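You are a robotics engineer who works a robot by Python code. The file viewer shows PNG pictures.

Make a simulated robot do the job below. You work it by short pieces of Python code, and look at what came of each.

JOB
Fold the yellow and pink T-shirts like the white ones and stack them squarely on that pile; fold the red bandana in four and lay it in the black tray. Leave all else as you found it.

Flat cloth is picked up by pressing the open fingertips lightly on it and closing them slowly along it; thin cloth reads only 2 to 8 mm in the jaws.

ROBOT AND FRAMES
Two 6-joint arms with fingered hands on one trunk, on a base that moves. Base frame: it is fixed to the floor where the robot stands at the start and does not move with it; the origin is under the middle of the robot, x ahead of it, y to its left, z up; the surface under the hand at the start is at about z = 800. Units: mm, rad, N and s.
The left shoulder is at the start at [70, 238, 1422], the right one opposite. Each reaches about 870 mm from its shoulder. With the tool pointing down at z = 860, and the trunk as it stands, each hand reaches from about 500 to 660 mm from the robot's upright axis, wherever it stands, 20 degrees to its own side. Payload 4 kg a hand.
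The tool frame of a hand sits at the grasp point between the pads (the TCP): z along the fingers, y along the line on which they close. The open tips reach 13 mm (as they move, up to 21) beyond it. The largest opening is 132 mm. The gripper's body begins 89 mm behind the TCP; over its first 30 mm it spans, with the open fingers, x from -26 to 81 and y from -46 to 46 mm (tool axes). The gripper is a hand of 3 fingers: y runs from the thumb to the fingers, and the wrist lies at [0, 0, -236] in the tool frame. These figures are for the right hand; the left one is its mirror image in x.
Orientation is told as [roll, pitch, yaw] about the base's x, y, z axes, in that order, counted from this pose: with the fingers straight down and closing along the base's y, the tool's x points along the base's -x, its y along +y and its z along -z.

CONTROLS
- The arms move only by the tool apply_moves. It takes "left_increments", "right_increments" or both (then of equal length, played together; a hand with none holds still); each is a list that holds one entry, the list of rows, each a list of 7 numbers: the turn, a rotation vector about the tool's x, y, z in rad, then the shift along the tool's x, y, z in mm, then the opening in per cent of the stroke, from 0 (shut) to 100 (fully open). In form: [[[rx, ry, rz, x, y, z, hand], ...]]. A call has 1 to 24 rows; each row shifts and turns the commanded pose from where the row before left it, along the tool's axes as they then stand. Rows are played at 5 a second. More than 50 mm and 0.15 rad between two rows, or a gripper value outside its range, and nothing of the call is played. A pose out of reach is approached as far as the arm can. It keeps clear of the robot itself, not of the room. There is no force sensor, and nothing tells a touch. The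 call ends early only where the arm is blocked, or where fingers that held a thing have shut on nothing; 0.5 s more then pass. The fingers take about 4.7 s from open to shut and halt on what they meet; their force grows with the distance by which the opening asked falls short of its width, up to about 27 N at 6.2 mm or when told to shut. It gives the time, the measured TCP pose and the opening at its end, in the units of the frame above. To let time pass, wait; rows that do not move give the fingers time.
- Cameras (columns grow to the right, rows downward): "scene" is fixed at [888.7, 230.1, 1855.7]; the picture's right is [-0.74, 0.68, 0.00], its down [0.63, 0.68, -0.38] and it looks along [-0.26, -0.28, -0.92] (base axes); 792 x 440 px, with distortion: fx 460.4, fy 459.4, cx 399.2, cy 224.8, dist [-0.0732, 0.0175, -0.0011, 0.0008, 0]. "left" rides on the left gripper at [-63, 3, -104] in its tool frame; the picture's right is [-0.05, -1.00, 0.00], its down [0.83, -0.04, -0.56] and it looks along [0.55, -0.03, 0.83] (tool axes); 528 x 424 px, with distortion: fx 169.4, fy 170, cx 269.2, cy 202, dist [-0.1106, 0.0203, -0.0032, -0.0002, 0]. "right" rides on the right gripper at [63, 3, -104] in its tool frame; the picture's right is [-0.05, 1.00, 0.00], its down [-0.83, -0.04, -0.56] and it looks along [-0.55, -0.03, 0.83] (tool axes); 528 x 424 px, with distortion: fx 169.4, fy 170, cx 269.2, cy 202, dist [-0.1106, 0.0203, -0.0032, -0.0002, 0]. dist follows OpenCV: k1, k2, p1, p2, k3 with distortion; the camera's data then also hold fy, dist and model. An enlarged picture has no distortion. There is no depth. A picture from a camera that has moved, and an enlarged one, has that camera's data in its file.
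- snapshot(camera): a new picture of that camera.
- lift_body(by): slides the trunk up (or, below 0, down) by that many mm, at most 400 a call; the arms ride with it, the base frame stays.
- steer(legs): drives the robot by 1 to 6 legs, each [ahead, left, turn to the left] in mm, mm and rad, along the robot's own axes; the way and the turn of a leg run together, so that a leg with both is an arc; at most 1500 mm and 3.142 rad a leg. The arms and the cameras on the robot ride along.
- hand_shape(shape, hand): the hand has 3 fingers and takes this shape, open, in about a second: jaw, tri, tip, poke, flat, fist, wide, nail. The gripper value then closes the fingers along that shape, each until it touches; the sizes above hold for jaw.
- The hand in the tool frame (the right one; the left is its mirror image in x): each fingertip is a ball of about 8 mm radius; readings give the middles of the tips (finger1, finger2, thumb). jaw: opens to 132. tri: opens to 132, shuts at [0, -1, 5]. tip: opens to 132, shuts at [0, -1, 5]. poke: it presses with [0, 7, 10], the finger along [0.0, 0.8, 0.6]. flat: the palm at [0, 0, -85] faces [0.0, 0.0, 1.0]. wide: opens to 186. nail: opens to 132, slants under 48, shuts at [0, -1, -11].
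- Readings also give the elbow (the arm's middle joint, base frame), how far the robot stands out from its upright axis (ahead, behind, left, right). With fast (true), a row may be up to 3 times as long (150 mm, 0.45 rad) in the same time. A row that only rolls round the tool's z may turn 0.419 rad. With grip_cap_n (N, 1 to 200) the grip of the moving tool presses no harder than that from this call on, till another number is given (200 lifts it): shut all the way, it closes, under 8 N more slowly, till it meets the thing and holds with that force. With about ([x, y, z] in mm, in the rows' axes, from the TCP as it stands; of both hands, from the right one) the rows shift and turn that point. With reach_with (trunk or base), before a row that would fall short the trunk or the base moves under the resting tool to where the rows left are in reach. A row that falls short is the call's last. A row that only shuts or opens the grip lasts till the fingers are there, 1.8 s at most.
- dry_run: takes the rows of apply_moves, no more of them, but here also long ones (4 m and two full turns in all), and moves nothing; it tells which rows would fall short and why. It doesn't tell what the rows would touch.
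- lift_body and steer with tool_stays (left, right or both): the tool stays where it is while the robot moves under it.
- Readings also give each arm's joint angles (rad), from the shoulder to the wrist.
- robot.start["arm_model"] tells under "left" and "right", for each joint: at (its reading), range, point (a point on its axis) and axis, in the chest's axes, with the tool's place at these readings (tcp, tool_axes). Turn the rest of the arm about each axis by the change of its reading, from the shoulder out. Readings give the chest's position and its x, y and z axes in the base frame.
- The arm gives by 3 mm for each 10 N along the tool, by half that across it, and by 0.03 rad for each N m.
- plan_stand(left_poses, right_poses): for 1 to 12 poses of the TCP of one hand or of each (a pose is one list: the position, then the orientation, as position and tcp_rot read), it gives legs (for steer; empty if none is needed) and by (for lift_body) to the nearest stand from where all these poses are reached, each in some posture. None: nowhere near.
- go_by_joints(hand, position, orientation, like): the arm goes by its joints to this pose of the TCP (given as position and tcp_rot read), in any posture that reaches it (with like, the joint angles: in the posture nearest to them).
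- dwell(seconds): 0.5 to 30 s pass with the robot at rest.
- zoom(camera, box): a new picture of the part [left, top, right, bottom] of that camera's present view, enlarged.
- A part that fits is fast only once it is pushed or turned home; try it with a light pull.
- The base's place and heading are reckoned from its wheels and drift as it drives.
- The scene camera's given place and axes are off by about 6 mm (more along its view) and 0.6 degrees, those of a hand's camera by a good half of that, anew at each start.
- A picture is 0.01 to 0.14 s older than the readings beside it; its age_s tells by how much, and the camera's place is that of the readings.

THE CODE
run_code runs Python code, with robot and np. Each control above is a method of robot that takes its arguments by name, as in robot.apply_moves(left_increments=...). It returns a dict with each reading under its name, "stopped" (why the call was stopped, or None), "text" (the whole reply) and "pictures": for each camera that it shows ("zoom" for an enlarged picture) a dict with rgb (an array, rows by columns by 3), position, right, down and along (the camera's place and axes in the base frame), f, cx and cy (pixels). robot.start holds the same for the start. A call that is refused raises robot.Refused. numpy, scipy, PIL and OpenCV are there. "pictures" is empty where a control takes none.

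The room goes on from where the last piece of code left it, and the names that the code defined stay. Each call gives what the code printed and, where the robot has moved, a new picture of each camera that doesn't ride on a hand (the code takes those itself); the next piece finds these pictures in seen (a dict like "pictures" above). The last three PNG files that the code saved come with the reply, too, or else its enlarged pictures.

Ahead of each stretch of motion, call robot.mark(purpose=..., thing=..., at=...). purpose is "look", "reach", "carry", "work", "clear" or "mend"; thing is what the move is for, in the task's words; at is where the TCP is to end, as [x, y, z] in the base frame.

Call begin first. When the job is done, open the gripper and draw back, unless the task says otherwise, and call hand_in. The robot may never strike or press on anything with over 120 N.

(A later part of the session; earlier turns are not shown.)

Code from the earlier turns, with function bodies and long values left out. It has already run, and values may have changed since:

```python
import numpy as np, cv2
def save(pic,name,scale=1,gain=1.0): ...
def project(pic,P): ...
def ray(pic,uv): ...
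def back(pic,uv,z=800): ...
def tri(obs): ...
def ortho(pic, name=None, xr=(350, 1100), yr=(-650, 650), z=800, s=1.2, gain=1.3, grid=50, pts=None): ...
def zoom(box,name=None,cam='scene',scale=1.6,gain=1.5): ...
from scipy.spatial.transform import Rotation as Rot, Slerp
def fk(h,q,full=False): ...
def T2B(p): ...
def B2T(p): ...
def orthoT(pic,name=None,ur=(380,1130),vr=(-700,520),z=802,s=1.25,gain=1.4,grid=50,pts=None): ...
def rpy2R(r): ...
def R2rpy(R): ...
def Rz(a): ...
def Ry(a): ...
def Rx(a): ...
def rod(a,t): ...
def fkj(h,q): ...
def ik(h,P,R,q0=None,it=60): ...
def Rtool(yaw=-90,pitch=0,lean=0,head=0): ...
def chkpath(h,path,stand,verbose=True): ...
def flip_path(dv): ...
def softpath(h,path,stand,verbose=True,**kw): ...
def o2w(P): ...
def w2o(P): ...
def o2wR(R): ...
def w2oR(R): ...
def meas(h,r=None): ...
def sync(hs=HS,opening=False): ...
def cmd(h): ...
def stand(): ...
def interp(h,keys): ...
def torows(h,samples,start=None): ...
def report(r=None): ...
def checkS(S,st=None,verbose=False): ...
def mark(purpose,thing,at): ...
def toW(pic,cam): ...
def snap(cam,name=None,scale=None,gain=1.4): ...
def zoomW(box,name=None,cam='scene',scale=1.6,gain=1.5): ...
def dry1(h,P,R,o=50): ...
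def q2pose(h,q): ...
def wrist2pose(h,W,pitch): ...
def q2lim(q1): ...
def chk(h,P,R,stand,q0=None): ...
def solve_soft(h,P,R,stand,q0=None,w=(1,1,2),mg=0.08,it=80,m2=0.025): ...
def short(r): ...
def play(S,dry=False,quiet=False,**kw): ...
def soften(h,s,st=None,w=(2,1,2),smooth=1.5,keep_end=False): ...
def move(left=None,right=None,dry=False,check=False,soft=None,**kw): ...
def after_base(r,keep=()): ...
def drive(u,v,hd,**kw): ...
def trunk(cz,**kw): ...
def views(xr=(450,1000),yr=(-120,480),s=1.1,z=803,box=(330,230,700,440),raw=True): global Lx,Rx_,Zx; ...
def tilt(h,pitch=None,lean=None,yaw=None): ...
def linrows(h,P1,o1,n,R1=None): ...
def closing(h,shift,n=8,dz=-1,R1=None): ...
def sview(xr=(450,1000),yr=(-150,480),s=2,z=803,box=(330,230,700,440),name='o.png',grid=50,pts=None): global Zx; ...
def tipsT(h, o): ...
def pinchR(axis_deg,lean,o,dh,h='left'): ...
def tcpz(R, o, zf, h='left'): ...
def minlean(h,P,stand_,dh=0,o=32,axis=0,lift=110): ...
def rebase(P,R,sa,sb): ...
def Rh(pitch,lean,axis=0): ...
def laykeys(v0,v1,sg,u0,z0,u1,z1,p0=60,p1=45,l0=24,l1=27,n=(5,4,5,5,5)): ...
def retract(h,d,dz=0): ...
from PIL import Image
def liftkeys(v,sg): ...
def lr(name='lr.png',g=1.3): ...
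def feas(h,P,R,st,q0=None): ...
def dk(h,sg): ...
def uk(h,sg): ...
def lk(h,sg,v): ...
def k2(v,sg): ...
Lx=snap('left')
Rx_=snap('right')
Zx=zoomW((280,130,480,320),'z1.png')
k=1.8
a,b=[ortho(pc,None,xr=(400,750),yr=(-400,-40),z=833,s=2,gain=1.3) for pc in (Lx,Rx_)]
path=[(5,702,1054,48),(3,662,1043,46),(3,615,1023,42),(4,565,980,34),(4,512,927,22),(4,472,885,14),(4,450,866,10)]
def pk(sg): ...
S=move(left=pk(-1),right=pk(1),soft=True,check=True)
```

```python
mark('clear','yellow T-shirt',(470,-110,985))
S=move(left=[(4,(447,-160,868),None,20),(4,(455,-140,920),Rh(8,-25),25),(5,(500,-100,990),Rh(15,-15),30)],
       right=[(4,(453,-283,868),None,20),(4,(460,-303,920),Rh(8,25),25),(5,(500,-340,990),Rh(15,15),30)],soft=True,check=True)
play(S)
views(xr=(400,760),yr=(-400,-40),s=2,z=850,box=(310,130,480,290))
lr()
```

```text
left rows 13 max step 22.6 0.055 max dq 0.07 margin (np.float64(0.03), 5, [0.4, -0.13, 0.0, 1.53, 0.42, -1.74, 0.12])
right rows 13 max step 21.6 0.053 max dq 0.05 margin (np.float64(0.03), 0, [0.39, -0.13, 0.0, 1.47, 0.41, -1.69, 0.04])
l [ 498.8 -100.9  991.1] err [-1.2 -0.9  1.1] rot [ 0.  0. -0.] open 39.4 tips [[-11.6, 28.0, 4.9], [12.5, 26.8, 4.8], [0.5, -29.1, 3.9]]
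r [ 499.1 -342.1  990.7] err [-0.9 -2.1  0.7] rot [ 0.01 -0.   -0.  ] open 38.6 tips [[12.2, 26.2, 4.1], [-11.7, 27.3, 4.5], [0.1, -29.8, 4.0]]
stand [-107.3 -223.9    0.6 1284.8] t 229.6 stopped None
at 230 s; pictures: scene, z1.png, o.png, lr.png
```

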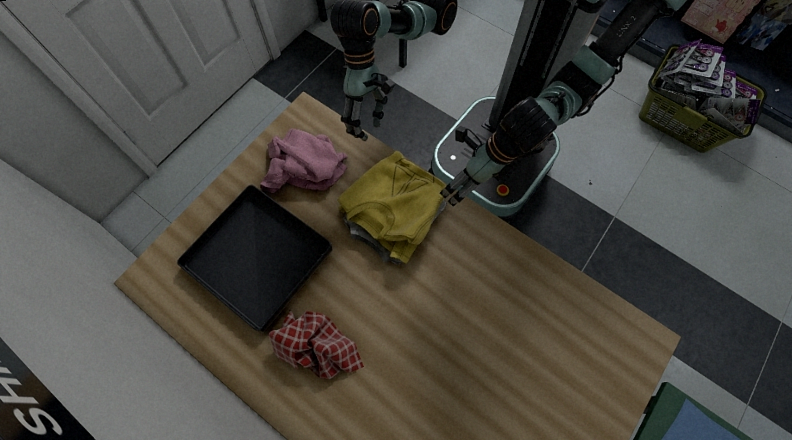

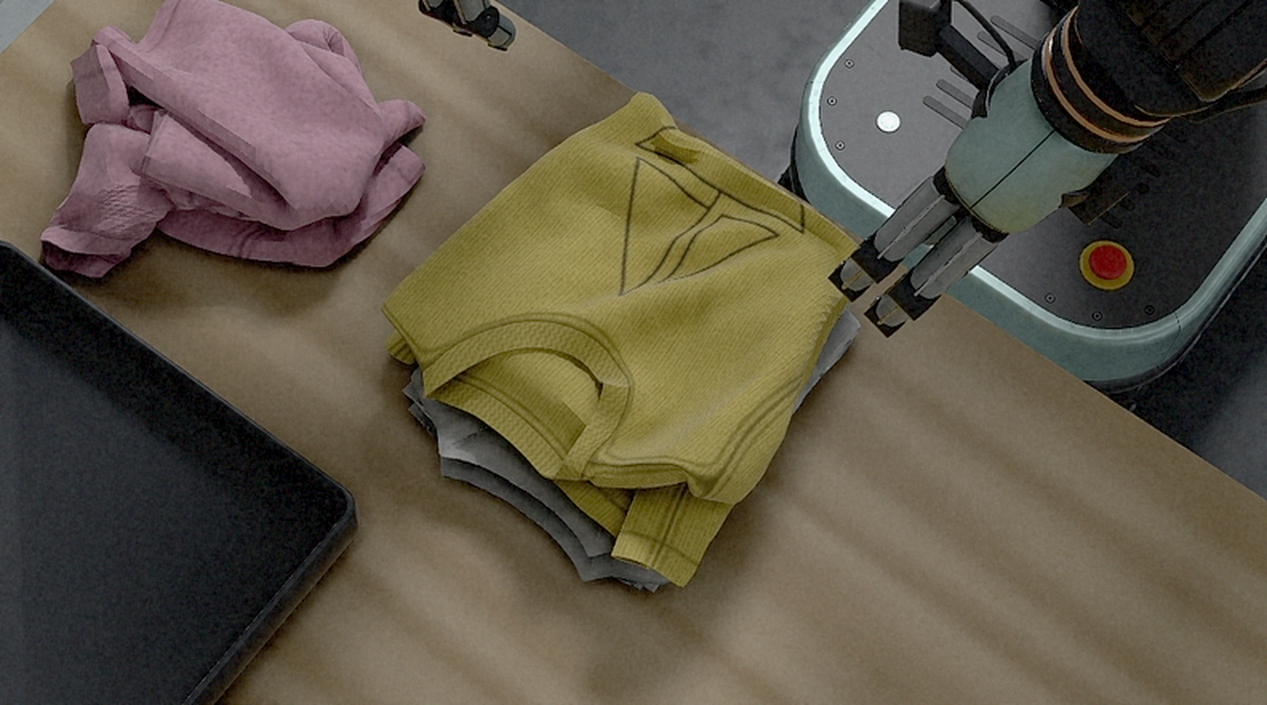

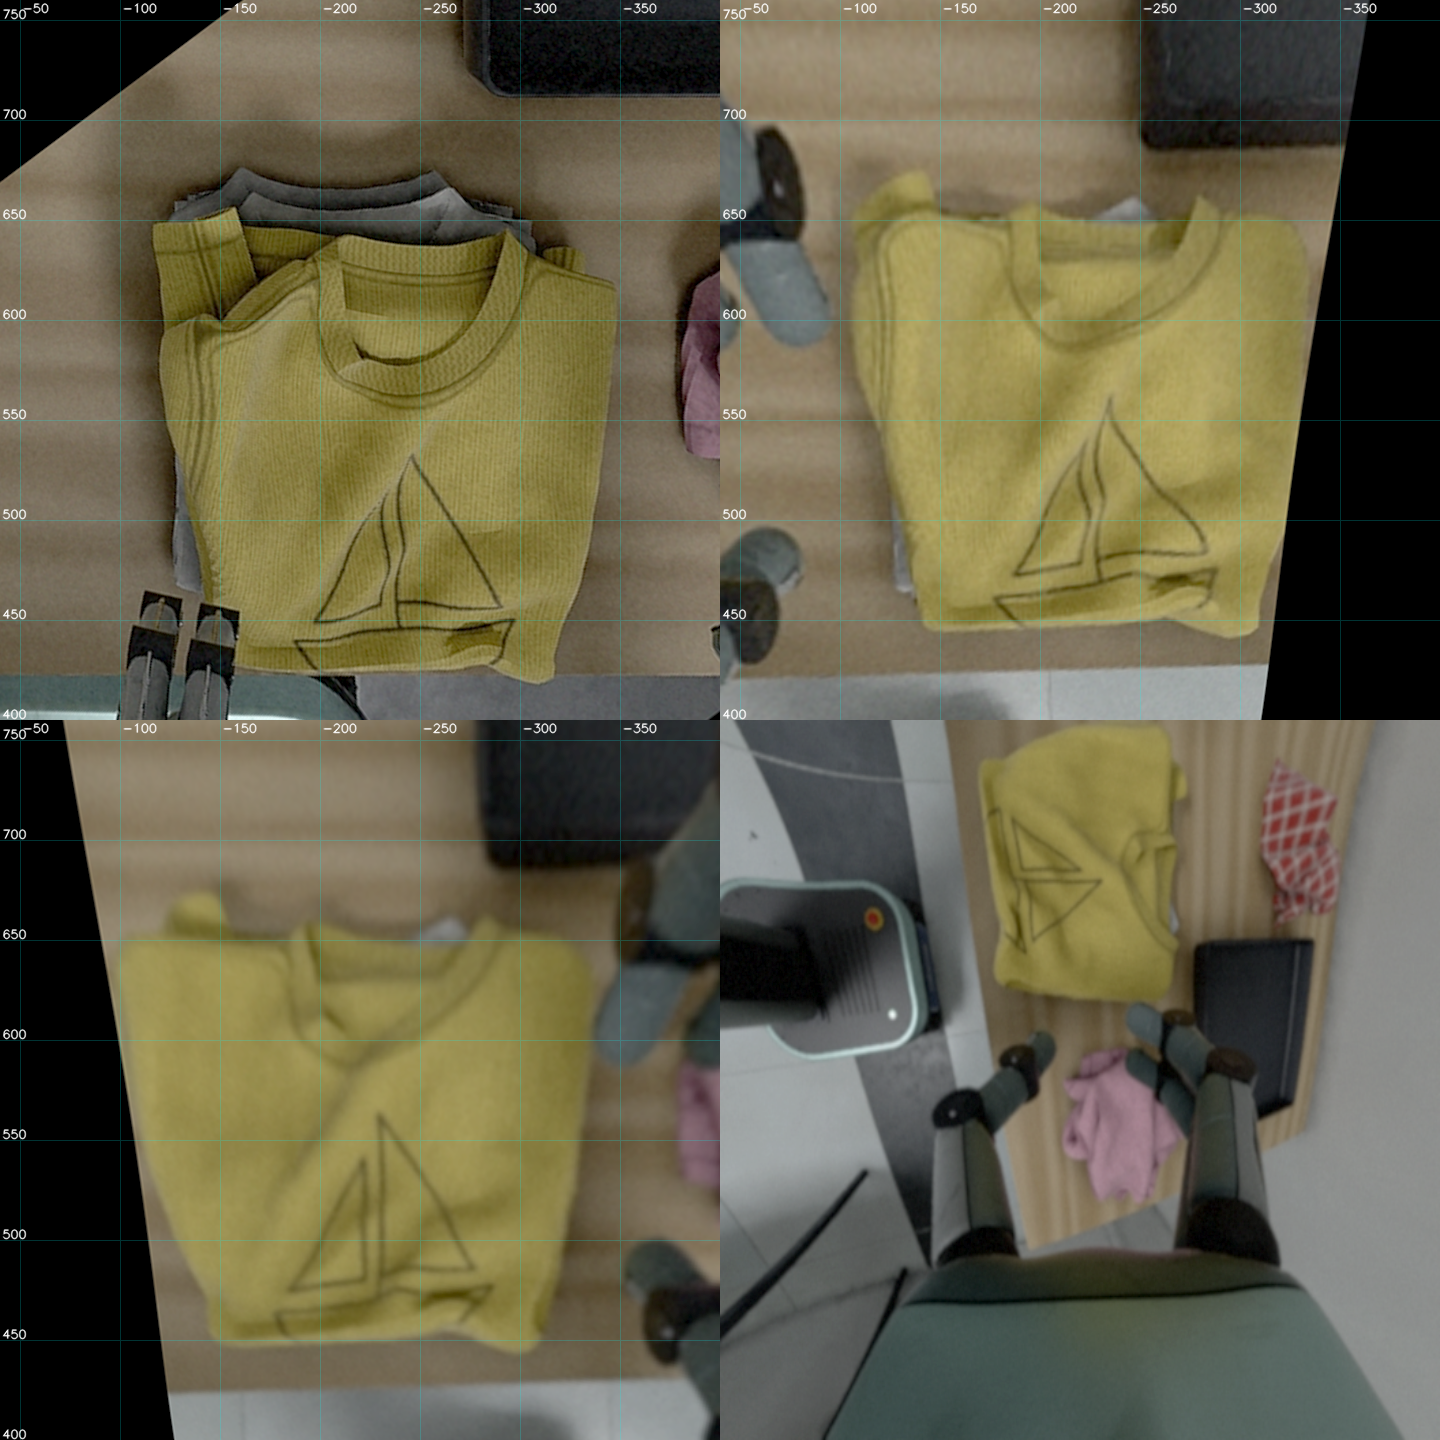

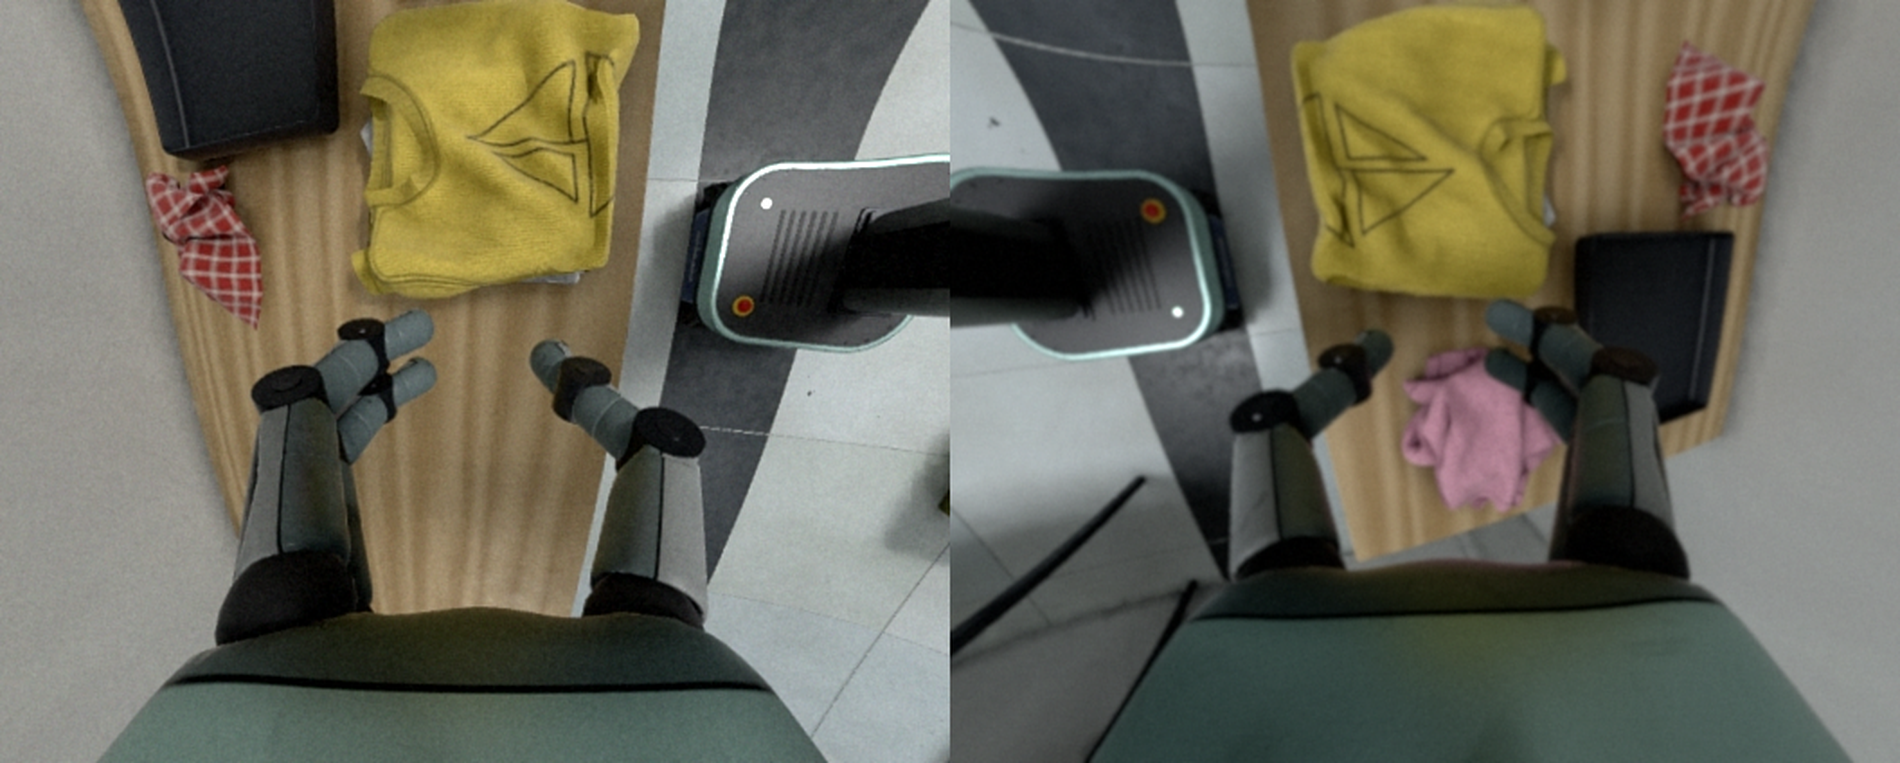

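```python
Z2=zoomW((325,180,425,270),'z1.png',gain=1.9)
zl=zoomW((170,0,330,180),'zl.png','left'); zr=zoomW((220,0,380,180),'zr.png','right')
print(Z2['rgb'].shape,zl['rgb'].shape)
for h in ('left','right'):
    P,R=meas(h)[:2]; print(h,P, [np.round(project(Zx,t)*1.6) for t in P+tipsT(h,39)@R.T])
```

```text
(441, 792, 3) (425, 528, 3)
left [ 498.76 -100.95  991.1 ] [array([882., 333.]), array([845., 298.]), array([924., 249.])]
right [ 499.07 -342.13  990.7 ] [array([489.,  65.]), array([452.,  51.]), array([539.,   3.])]
at 230 s; pictures: z1.png, zl.png, zr.png
```

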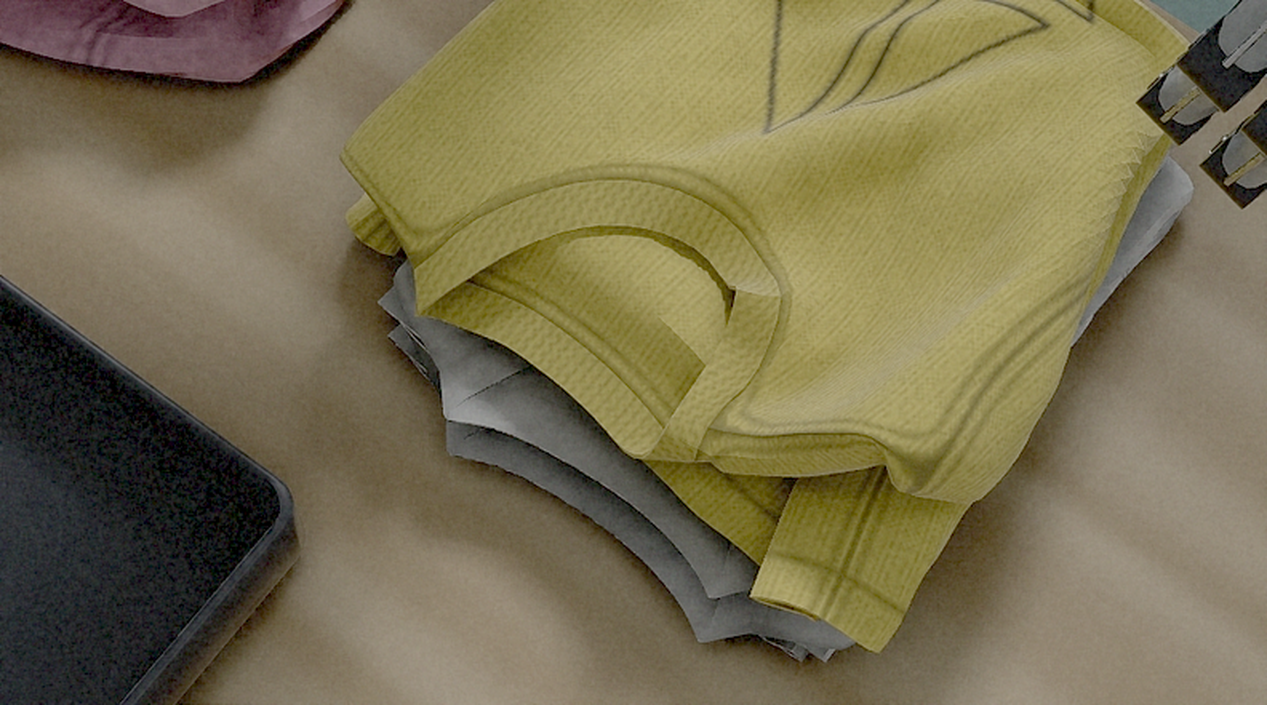

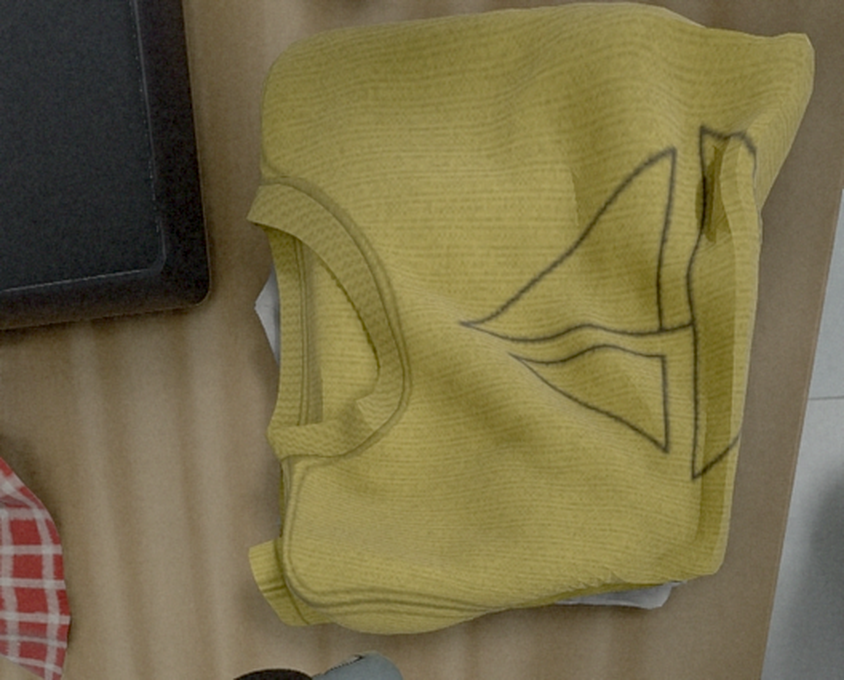

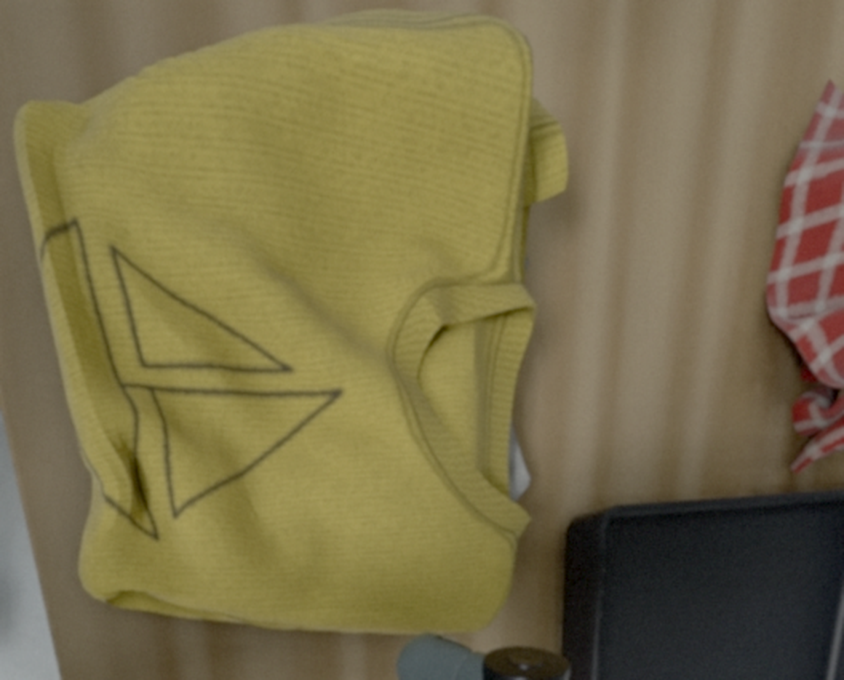

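```python
def shifted(pic,d):
    q=dict(pic); q['position']=np.array(pic['position'])+np.array(d,float); return q
k=1.6
pts={'mast':((768,131),(461,323),(341,392)),
 'tipR':((420,315),(248,218),(531,518)),
 'tipL':((640,458),(268,432),(535,306)),
 'shL':((925,447),(300,595),(512,38)),
 'sailL':((1047,22),(667,451),(113,246)),
 'hemflap':((750,597),(272,540),(566,192)),
 'whitetipR':((447,417),(255,305),(531,478)),
 'neck':((735,290),(355,402),(443,327))}
for nm,(a,b,c) in pts.items():
    a,b,c=[np.array(x)/k for x in (a,b,c)]
    P,e=tri([(zl,b),(zr,c)]); P3,e3=tri([(shifted(Z2,(12,10,0)),a),(zl,b),(zr,c)])
    print(nm,P.round(0),'3:',P3.round(0),[x.tolist() for x in e3],'scene at z',back(Z2,a,P3[2]).round(0))
```

```text
mast [ 560. -232.  856.] 3: [ 554. -231.  867.] [[-7.2, 5.3], [1.4, -6.3], [-4.5, -8.0]] scene at z [[ 538. -240.  867.]]
tipR [ 668. -283.  843.] 3: [ 660. -281.  852.] [[-2.1, 3.9], [-0.6, -7.0], [-1.6, -3.8]] scene at z [[ 645. -292.  852.]]
tipL [ 656. -195.  853.] 3: [ 655. -196.  856.] [[3.9, 2.5], [-2.0, -3.2], [-1.2, 0.8]] scene at z [[ 643. -208.  856.]]
shL [ 627. -122.  875.] 3: [ 616. -127.  888.] [[-6.9, 6.2], [2.0, -5.7], [-1.9, -16.4]] scene at z [[ 599. -136.  888.]]
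sailL [ 474. -186.  853.] 3: [ 471. -186.  861.] [[-8.5, 7.1], [1.7, -3.1], [-8.9, -9.4]] scene at z [[ 453. -195.  861.]]
hemflap [ 670. -148.  844.] 3: [ 668. -148.  847.] [[-1.5, 0.6], [-7.5, -1.6], [-9.3, 0.3]] scene at z [[ 655. -158.  847.]]
whitetipR [ 683. -260.  821.] 3: [ 675. -259.  831.] [[0.0, 4.6], [-0.8, -6.4], [-1.3, -2.9]] scene at z [[ 661. -271.  831.]]
neck [ 609. -206.  855.] 3: [ 601. -206.  866.] [[-4.7, 5.4], [0.4, -6.6], [-3.1, -7.6]] scene at z [[ 586. -216.  866.]]
at 230 s; pictures: none, as the robot has not moved
```

```python
mark('mend','yellow T-shirt',(612,-135,925))
drive(35,-224,0.3)
RL,pl=pinchR(12,-16,44,-4,'left'); RR,pr=pinchR(-8,16,44,-6,'right')
print(pl,pr)
o=44/1.32
S=move(left=[(6,(610,-135,928),RL,o)],right=[(6,(629,-316,920),RR,o)],soft=True,check=True)
for h in S: print(np.degrees(Rot.from_matrix(S[h][-1][1].T@(RL if h=='left' else RR)).as_rotvec()))
play(S)
views(xr=(500,740),yr=(-370,-80),s=2.5,z=858,box=(310,150,450,290))
lr()
```

```text
l [ 642.7 -104.4  991.4] err [0. 0. 0.] rot [0. 0. 0.] open 39.4 tips [[-11.6, 28.0, 4.9], [12.5, 26.8, 4.8], [0.5, -29.1, 3.9]]
r [ 641.6 -344.9  991. ] err [0. 0. 0.] rot [0. 0. 0.] open 38.6 tips [[12.2, 26.2, 4.1], [-11.7, 27.3, 4.5], [0.1, -29.8, 4.0]]
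stand [  33.2 -224.7    0.3 1284.8] t 231.6 stopped None
0.7048606875545117 -1.1774802074359423
left rows 6 max step 16.8 0.075 max dq 0.06 margin (np.float64(0.03), 4, [0.56, -0.18, 0.0, 1.49, 0.21, -1.91, 0.34])
right rows 6 max step 16.8 0.073 max dq 0.08 margin (np.float64(0.06), 5, [0.66, -0.18, 0.0, 1.28, 0.14, -1.9, 0.31])
[-0.21  5.99 -0.02]
[-0.  0.  0.]
l [ 610.1 -135.1  927.2] err [ 0.1 -0.1 -0.8] rot [-0. -0. -0.] open 43.5 tips [[-12.5, 30.5, 5.5], [11.4, 30.1, 5.2], [0.0, -30.3, 5.0]]
r [ 629.3 -315.8  919.9] err [ 0.3  0.2 -0.1] rot [ 0. -0.  0.] open 42.7 tips [[12.1, 28.0, 5.8], [-11.3, 30.3, 5.0], [-0.3, -30.9, 4.0]]
stand [  33.1 -224.7    0.3 1284.8] t 233.2 stopped None
at 233 s; pictures: scene, z1.png, o.png, lr.png
```

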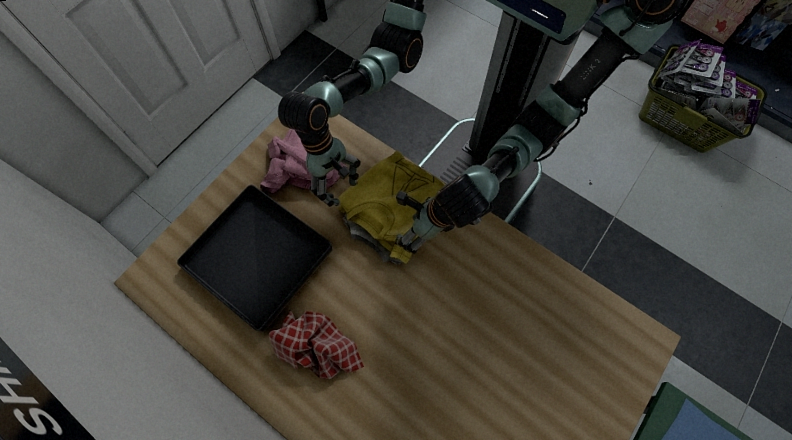

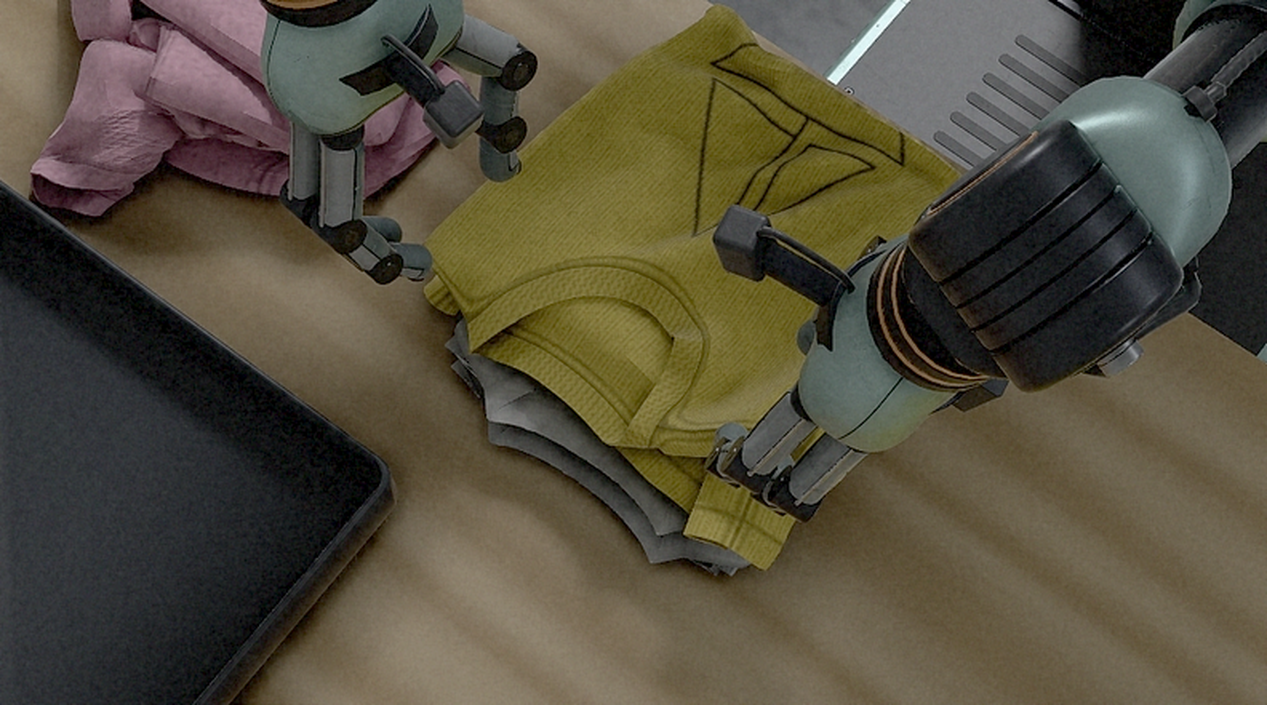

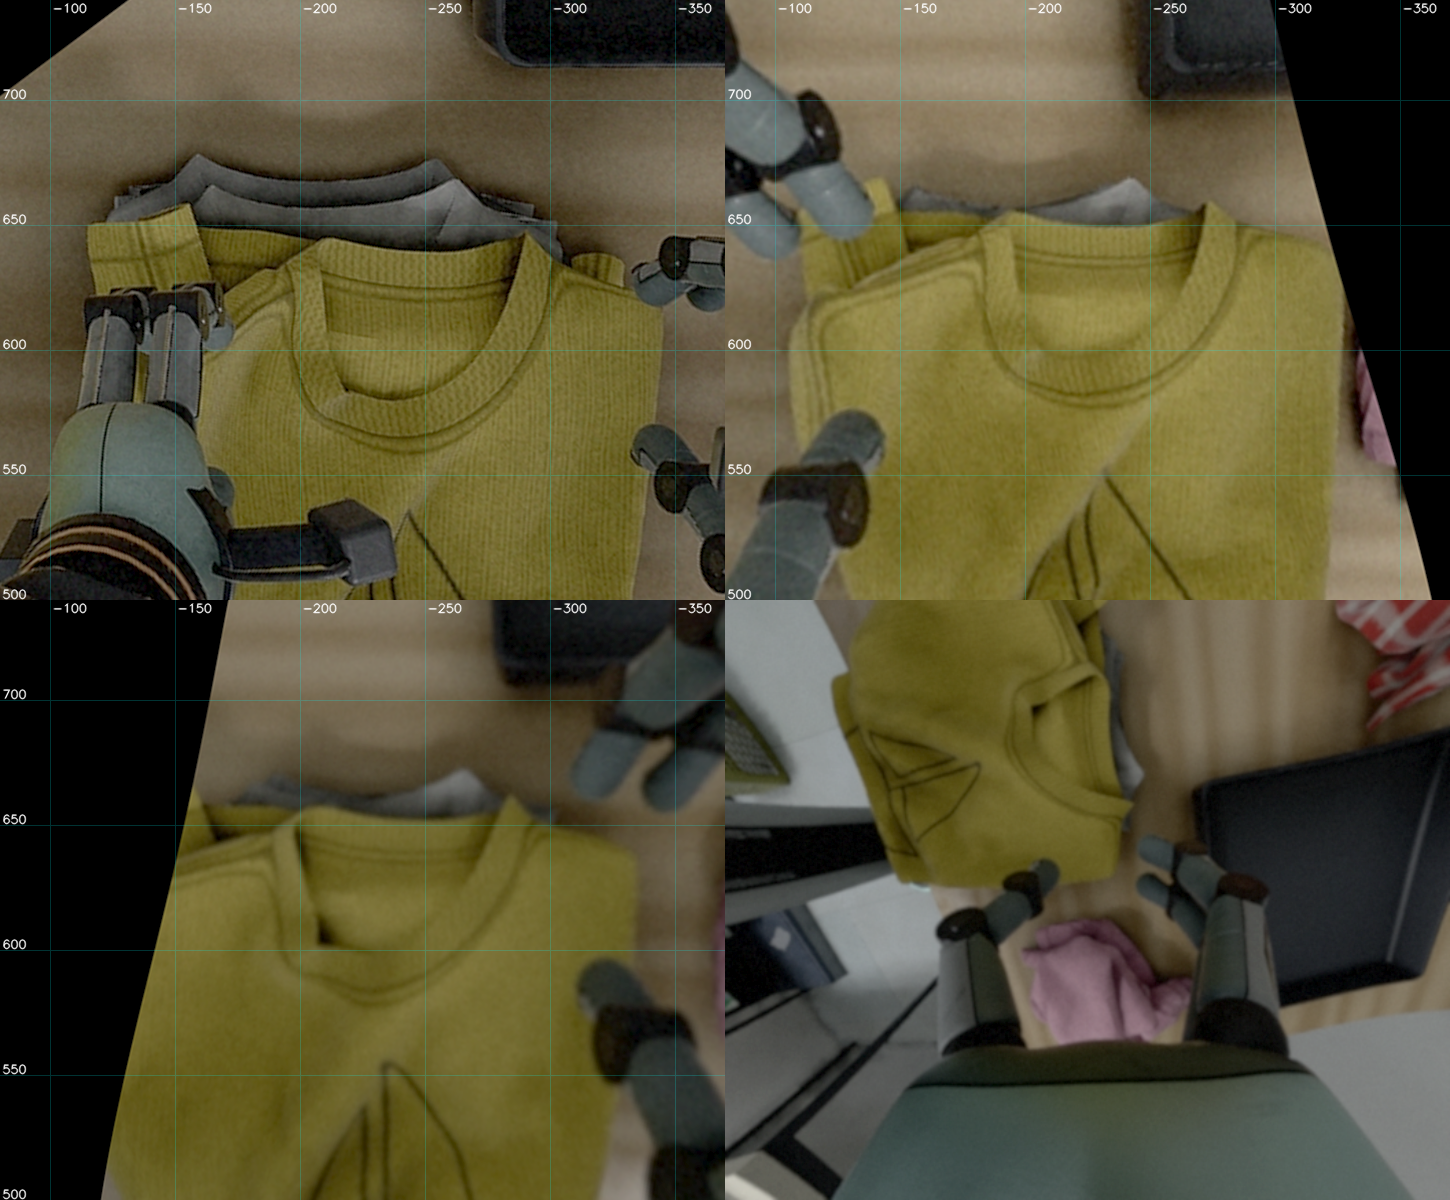

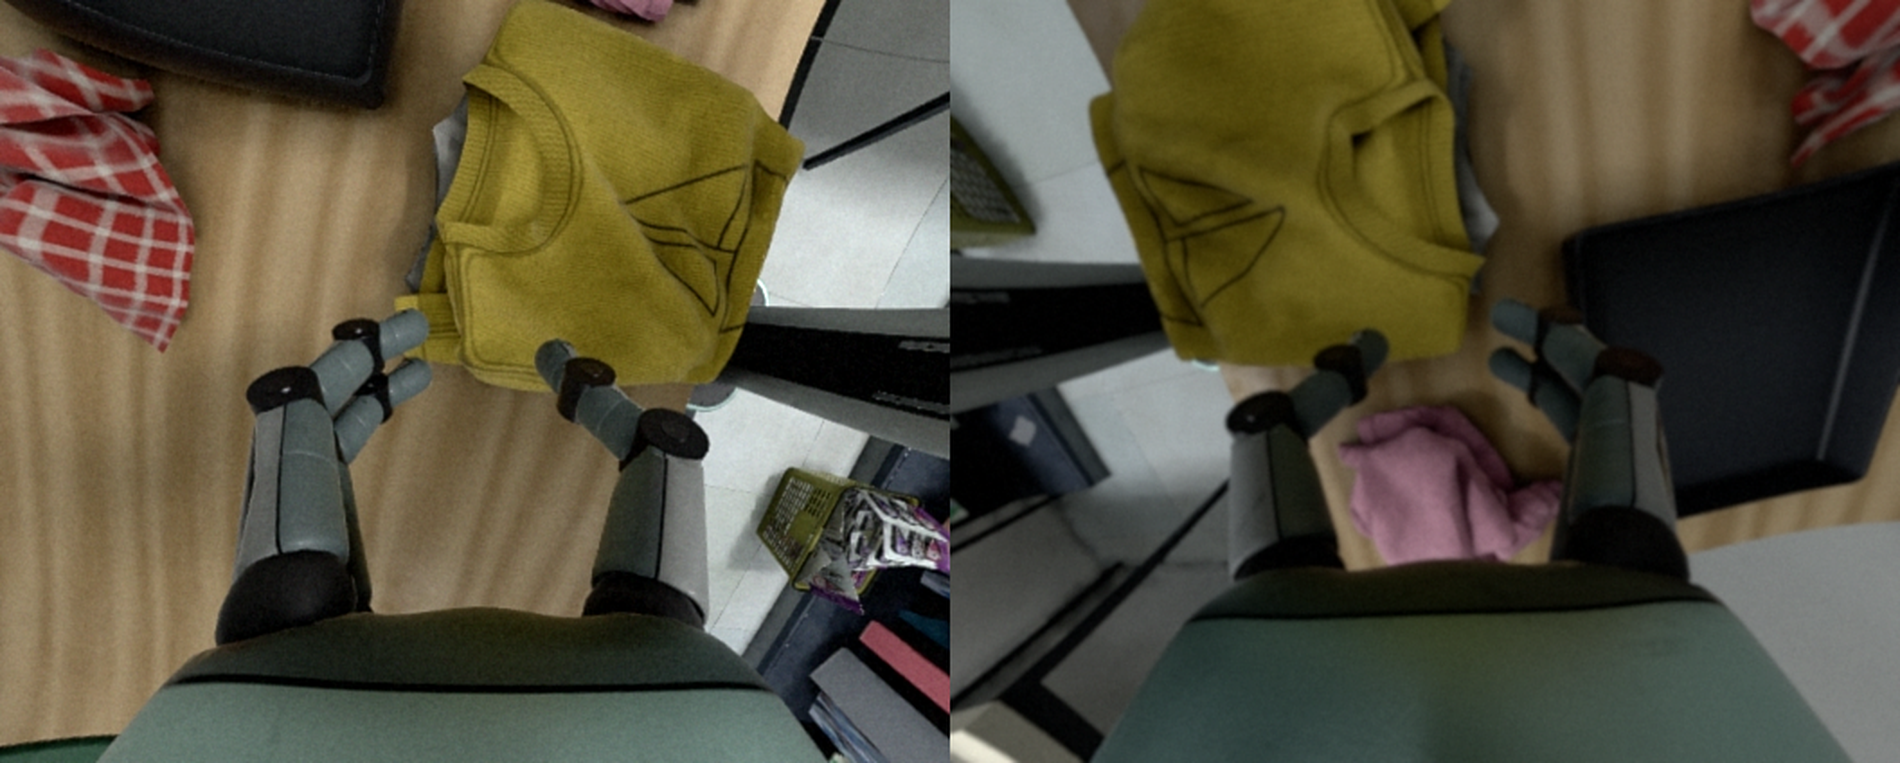

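```python
zl=tcpz(RL,44,855,'left'); zr=tcpz(RR,44,850,'right')
PL=np.array([612,-141,zl]); PR=np.array([631,-311,zr])
mark('mend','yellow T-shirt',PL)
S=move(left=[(6,PL,RL,o)],right=[(6,PR,RR,o)],soft=True,check=True)
for h in S:
    P,R,_=S[h][-1]; print(P+tipsT(h,44)@R.T)
play(S)
Lx=snap('left');Rx_=snap('right');Zx=zoomW((310,170,440,290),'z1.png'); lr()
```

```text
left rows 6 max step 13.3 0.01 max dq 0.03 margin (np.float64(0.03), 2, [0.54, -0.17, 0.0, 1.4, 0.24, -1.83, 0.35])
right rows 6 max step 12.8 0.0 max dq 0.04 margin (np.float64(0.05), 5, [0.63, -0.18, 0.0, 1.15, 0.14, -1.74, 0.28])
[[ 639.68 -126.04  857.23]
 [ 644.17 -147.82  866.25]
 [ 582.13 -148.4   863.88]]
[[ 662.67 -302.38  858.61]
 [ 659.32 -325.21  852.  ]
 [ 600.67 -305.74  858.  ]]
l [ 612.6 -141.2  866.8] err [ 0.6 -0.2 -0. ] rot [ 0.01 -0.   -0.  ] open 44.3 tips [[-12.5, 30.5, 5.5], [11.4, 30.1, 5.2], [0.0, -30.3, 5.0]]
r [ 631.3 -311.   861.6] err [0.3 0.  0.8] rot [ 0. -0.  0.] open 43.5 tips [[12.1, 28.0, 5.8], [-11.3, 30.3, 5.0], [-0.3, -30.9, 4.0]]
stand [  33.1 -224.7    0.3 1284.8] t 235.4 stopped None
at 236 s; pictures: scene, z1.png, lr.png
```

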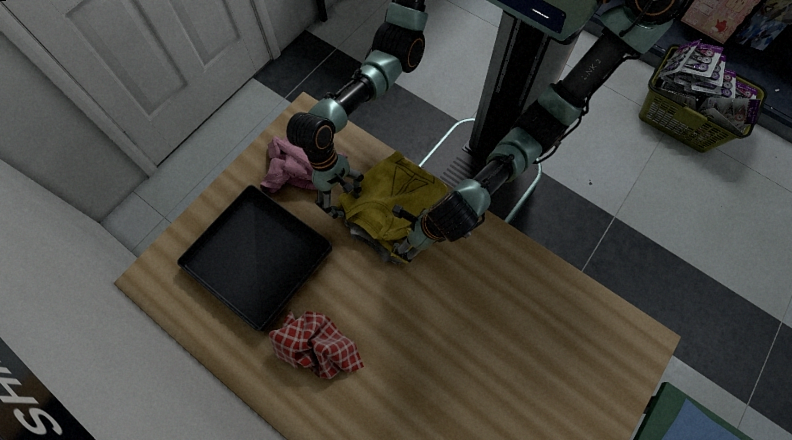

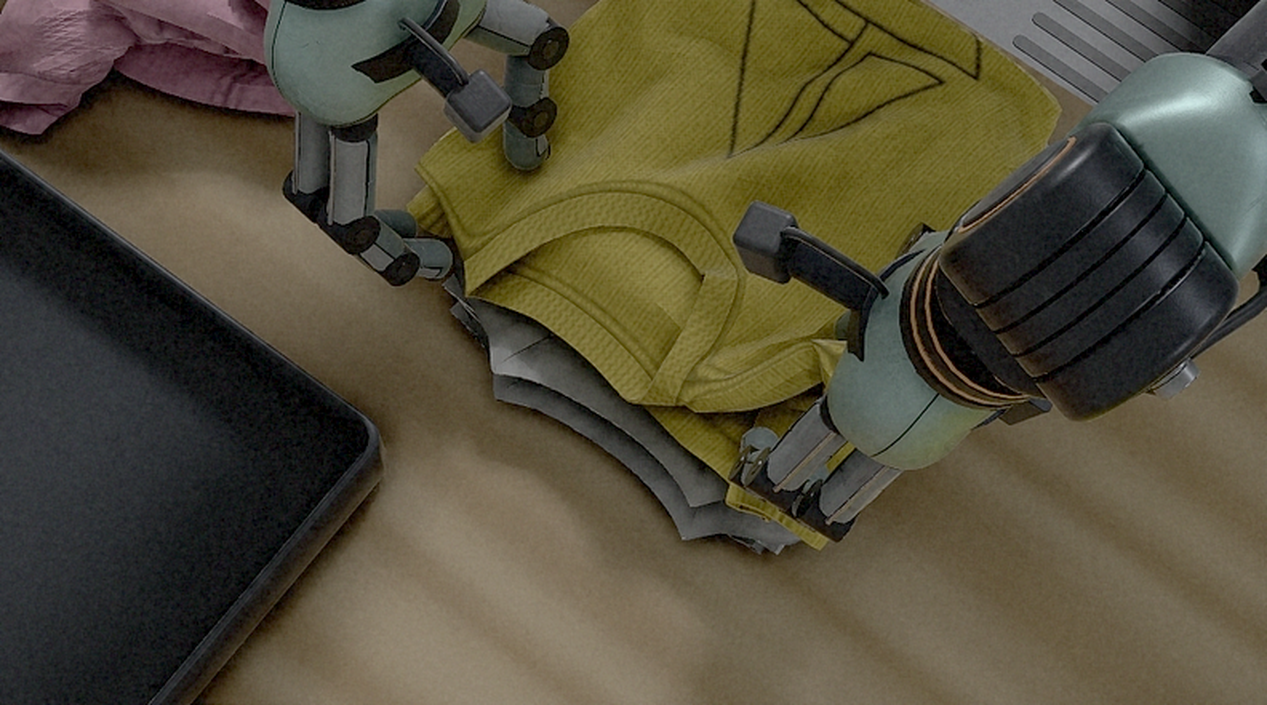

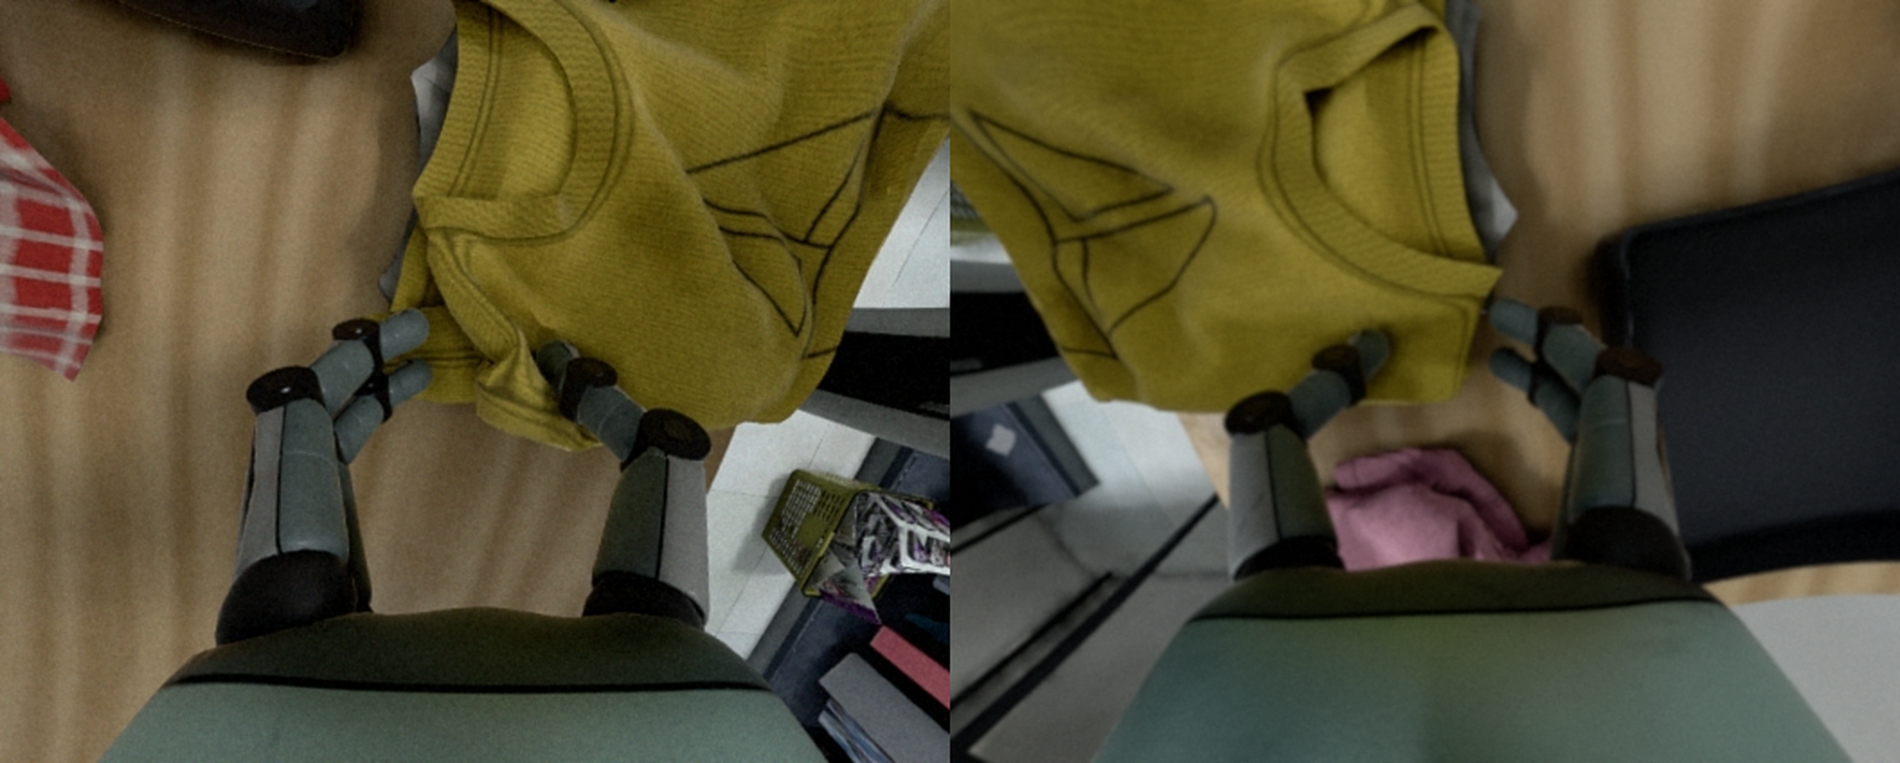

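```python
Rl=cmd('left')[1]; Rr=cmd('right')[1]
Rr1=Rh(pr+6,16,-8)
Pr=cmd('right')[0]
sr=[(Pr+[0,0,3],Rr1,o)]
sr+= [(Pr+np.array([-10,1.5,0])*t+[0,0,3-1*t],Rr1,o*(1-t)) for t in np.arange(1,9)/8]; sr+=[sr[-1]]*2
Pl=cmd('left')[0]
sl=[(Pl+[0,0,1],Rl,o)]+[(Pl+np.array([-19,-4,0])*t+[0,0,1],Rl,o*(1-t)) for t in np.arange(1,9)/8]; sl+=[sl[-1]]*2
S={'left':sl,'right':sr}; checkS(S); play(S)
S=move(left=[(6,(596,-140,935),Rh(12,-16,10),0)],right=[(6,(615,-312,935),Rh(12,16,-6),0)],soft=True,check=True); play(S)
Lx=snap('left');Rx_=snap('right');Zx=zoomW((310,150,450,290),'z1.png'); lr()
```

```text
left rows 11 max step 2.4 0.0 max dq 0.01 margin (np.float64(-0.0), 10, [0.46, -0.19, 0.0, 1.42, 0.21, -1.79, 0.33])
right rows 11 max step 3.0 0.105 max dq 0.01 margin (np.float64(-0.02), 8, [0.51, -0.21, 0.0, 1.34, 0.07, -1.72, 0.24])
l [ 593.5 -145.   867.9] err [ 0.5 -0.   0.1] rot [ 0.  0. -0.] open 8.4 tips [[-12.0, 8.6, 2.5], [12.9, 9.5, 4.1], [-0.2, -6.1, -0.2]]
r [ 620.8 -309.7  863.8] err [-0.2 -0.2  1. ] rot [0. 0. 0.] open 0.0 tips [[12.4, 2.2, 6.3], [-12.2, 3.3, 5.9], [0.0, -10.3, 4.6]]
stand [  33.1 -224.7    0.3 1284.8] t 238.3 stopped None
left rows 6 max step 14.6 0.07 max dq 0.06 margin (np.float64(0.03), 4, [0.41, -0.15, 0.0, 1.66, 0.35, -1.81, 0.28])
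right rows 6 max step 15.7 0.074 max dq 0.06 margin (np.float64(0.02), 0, [0.5, -0.17, 0.0, 1.37, 0.18, -1.73, 0.24])
l [ 596.9 -140.   934.3] err [ 0.9  0.  -0.7] rot [0. 0. 0.] open 7.6 tips [[-12.5, 6.9, 3.8], [12.9, 9.5, 4.1], [-0.2, -6.1, -0.2]]
r [ 615.3 -311.9  935.1] err [0.3 0.1 0.1] rot [ 0.  0. -0.] open 0.0 tips [[12.7, 0.4, 4.9], [-12.4, 3.7, 5.2], [-0.3, -8.3, 4.4]]
stand [  33.1 -224.7    0.3 1284.8] t 240.3 stopped None
at 240 s; pictures: scene, z1.png, lr.png
```

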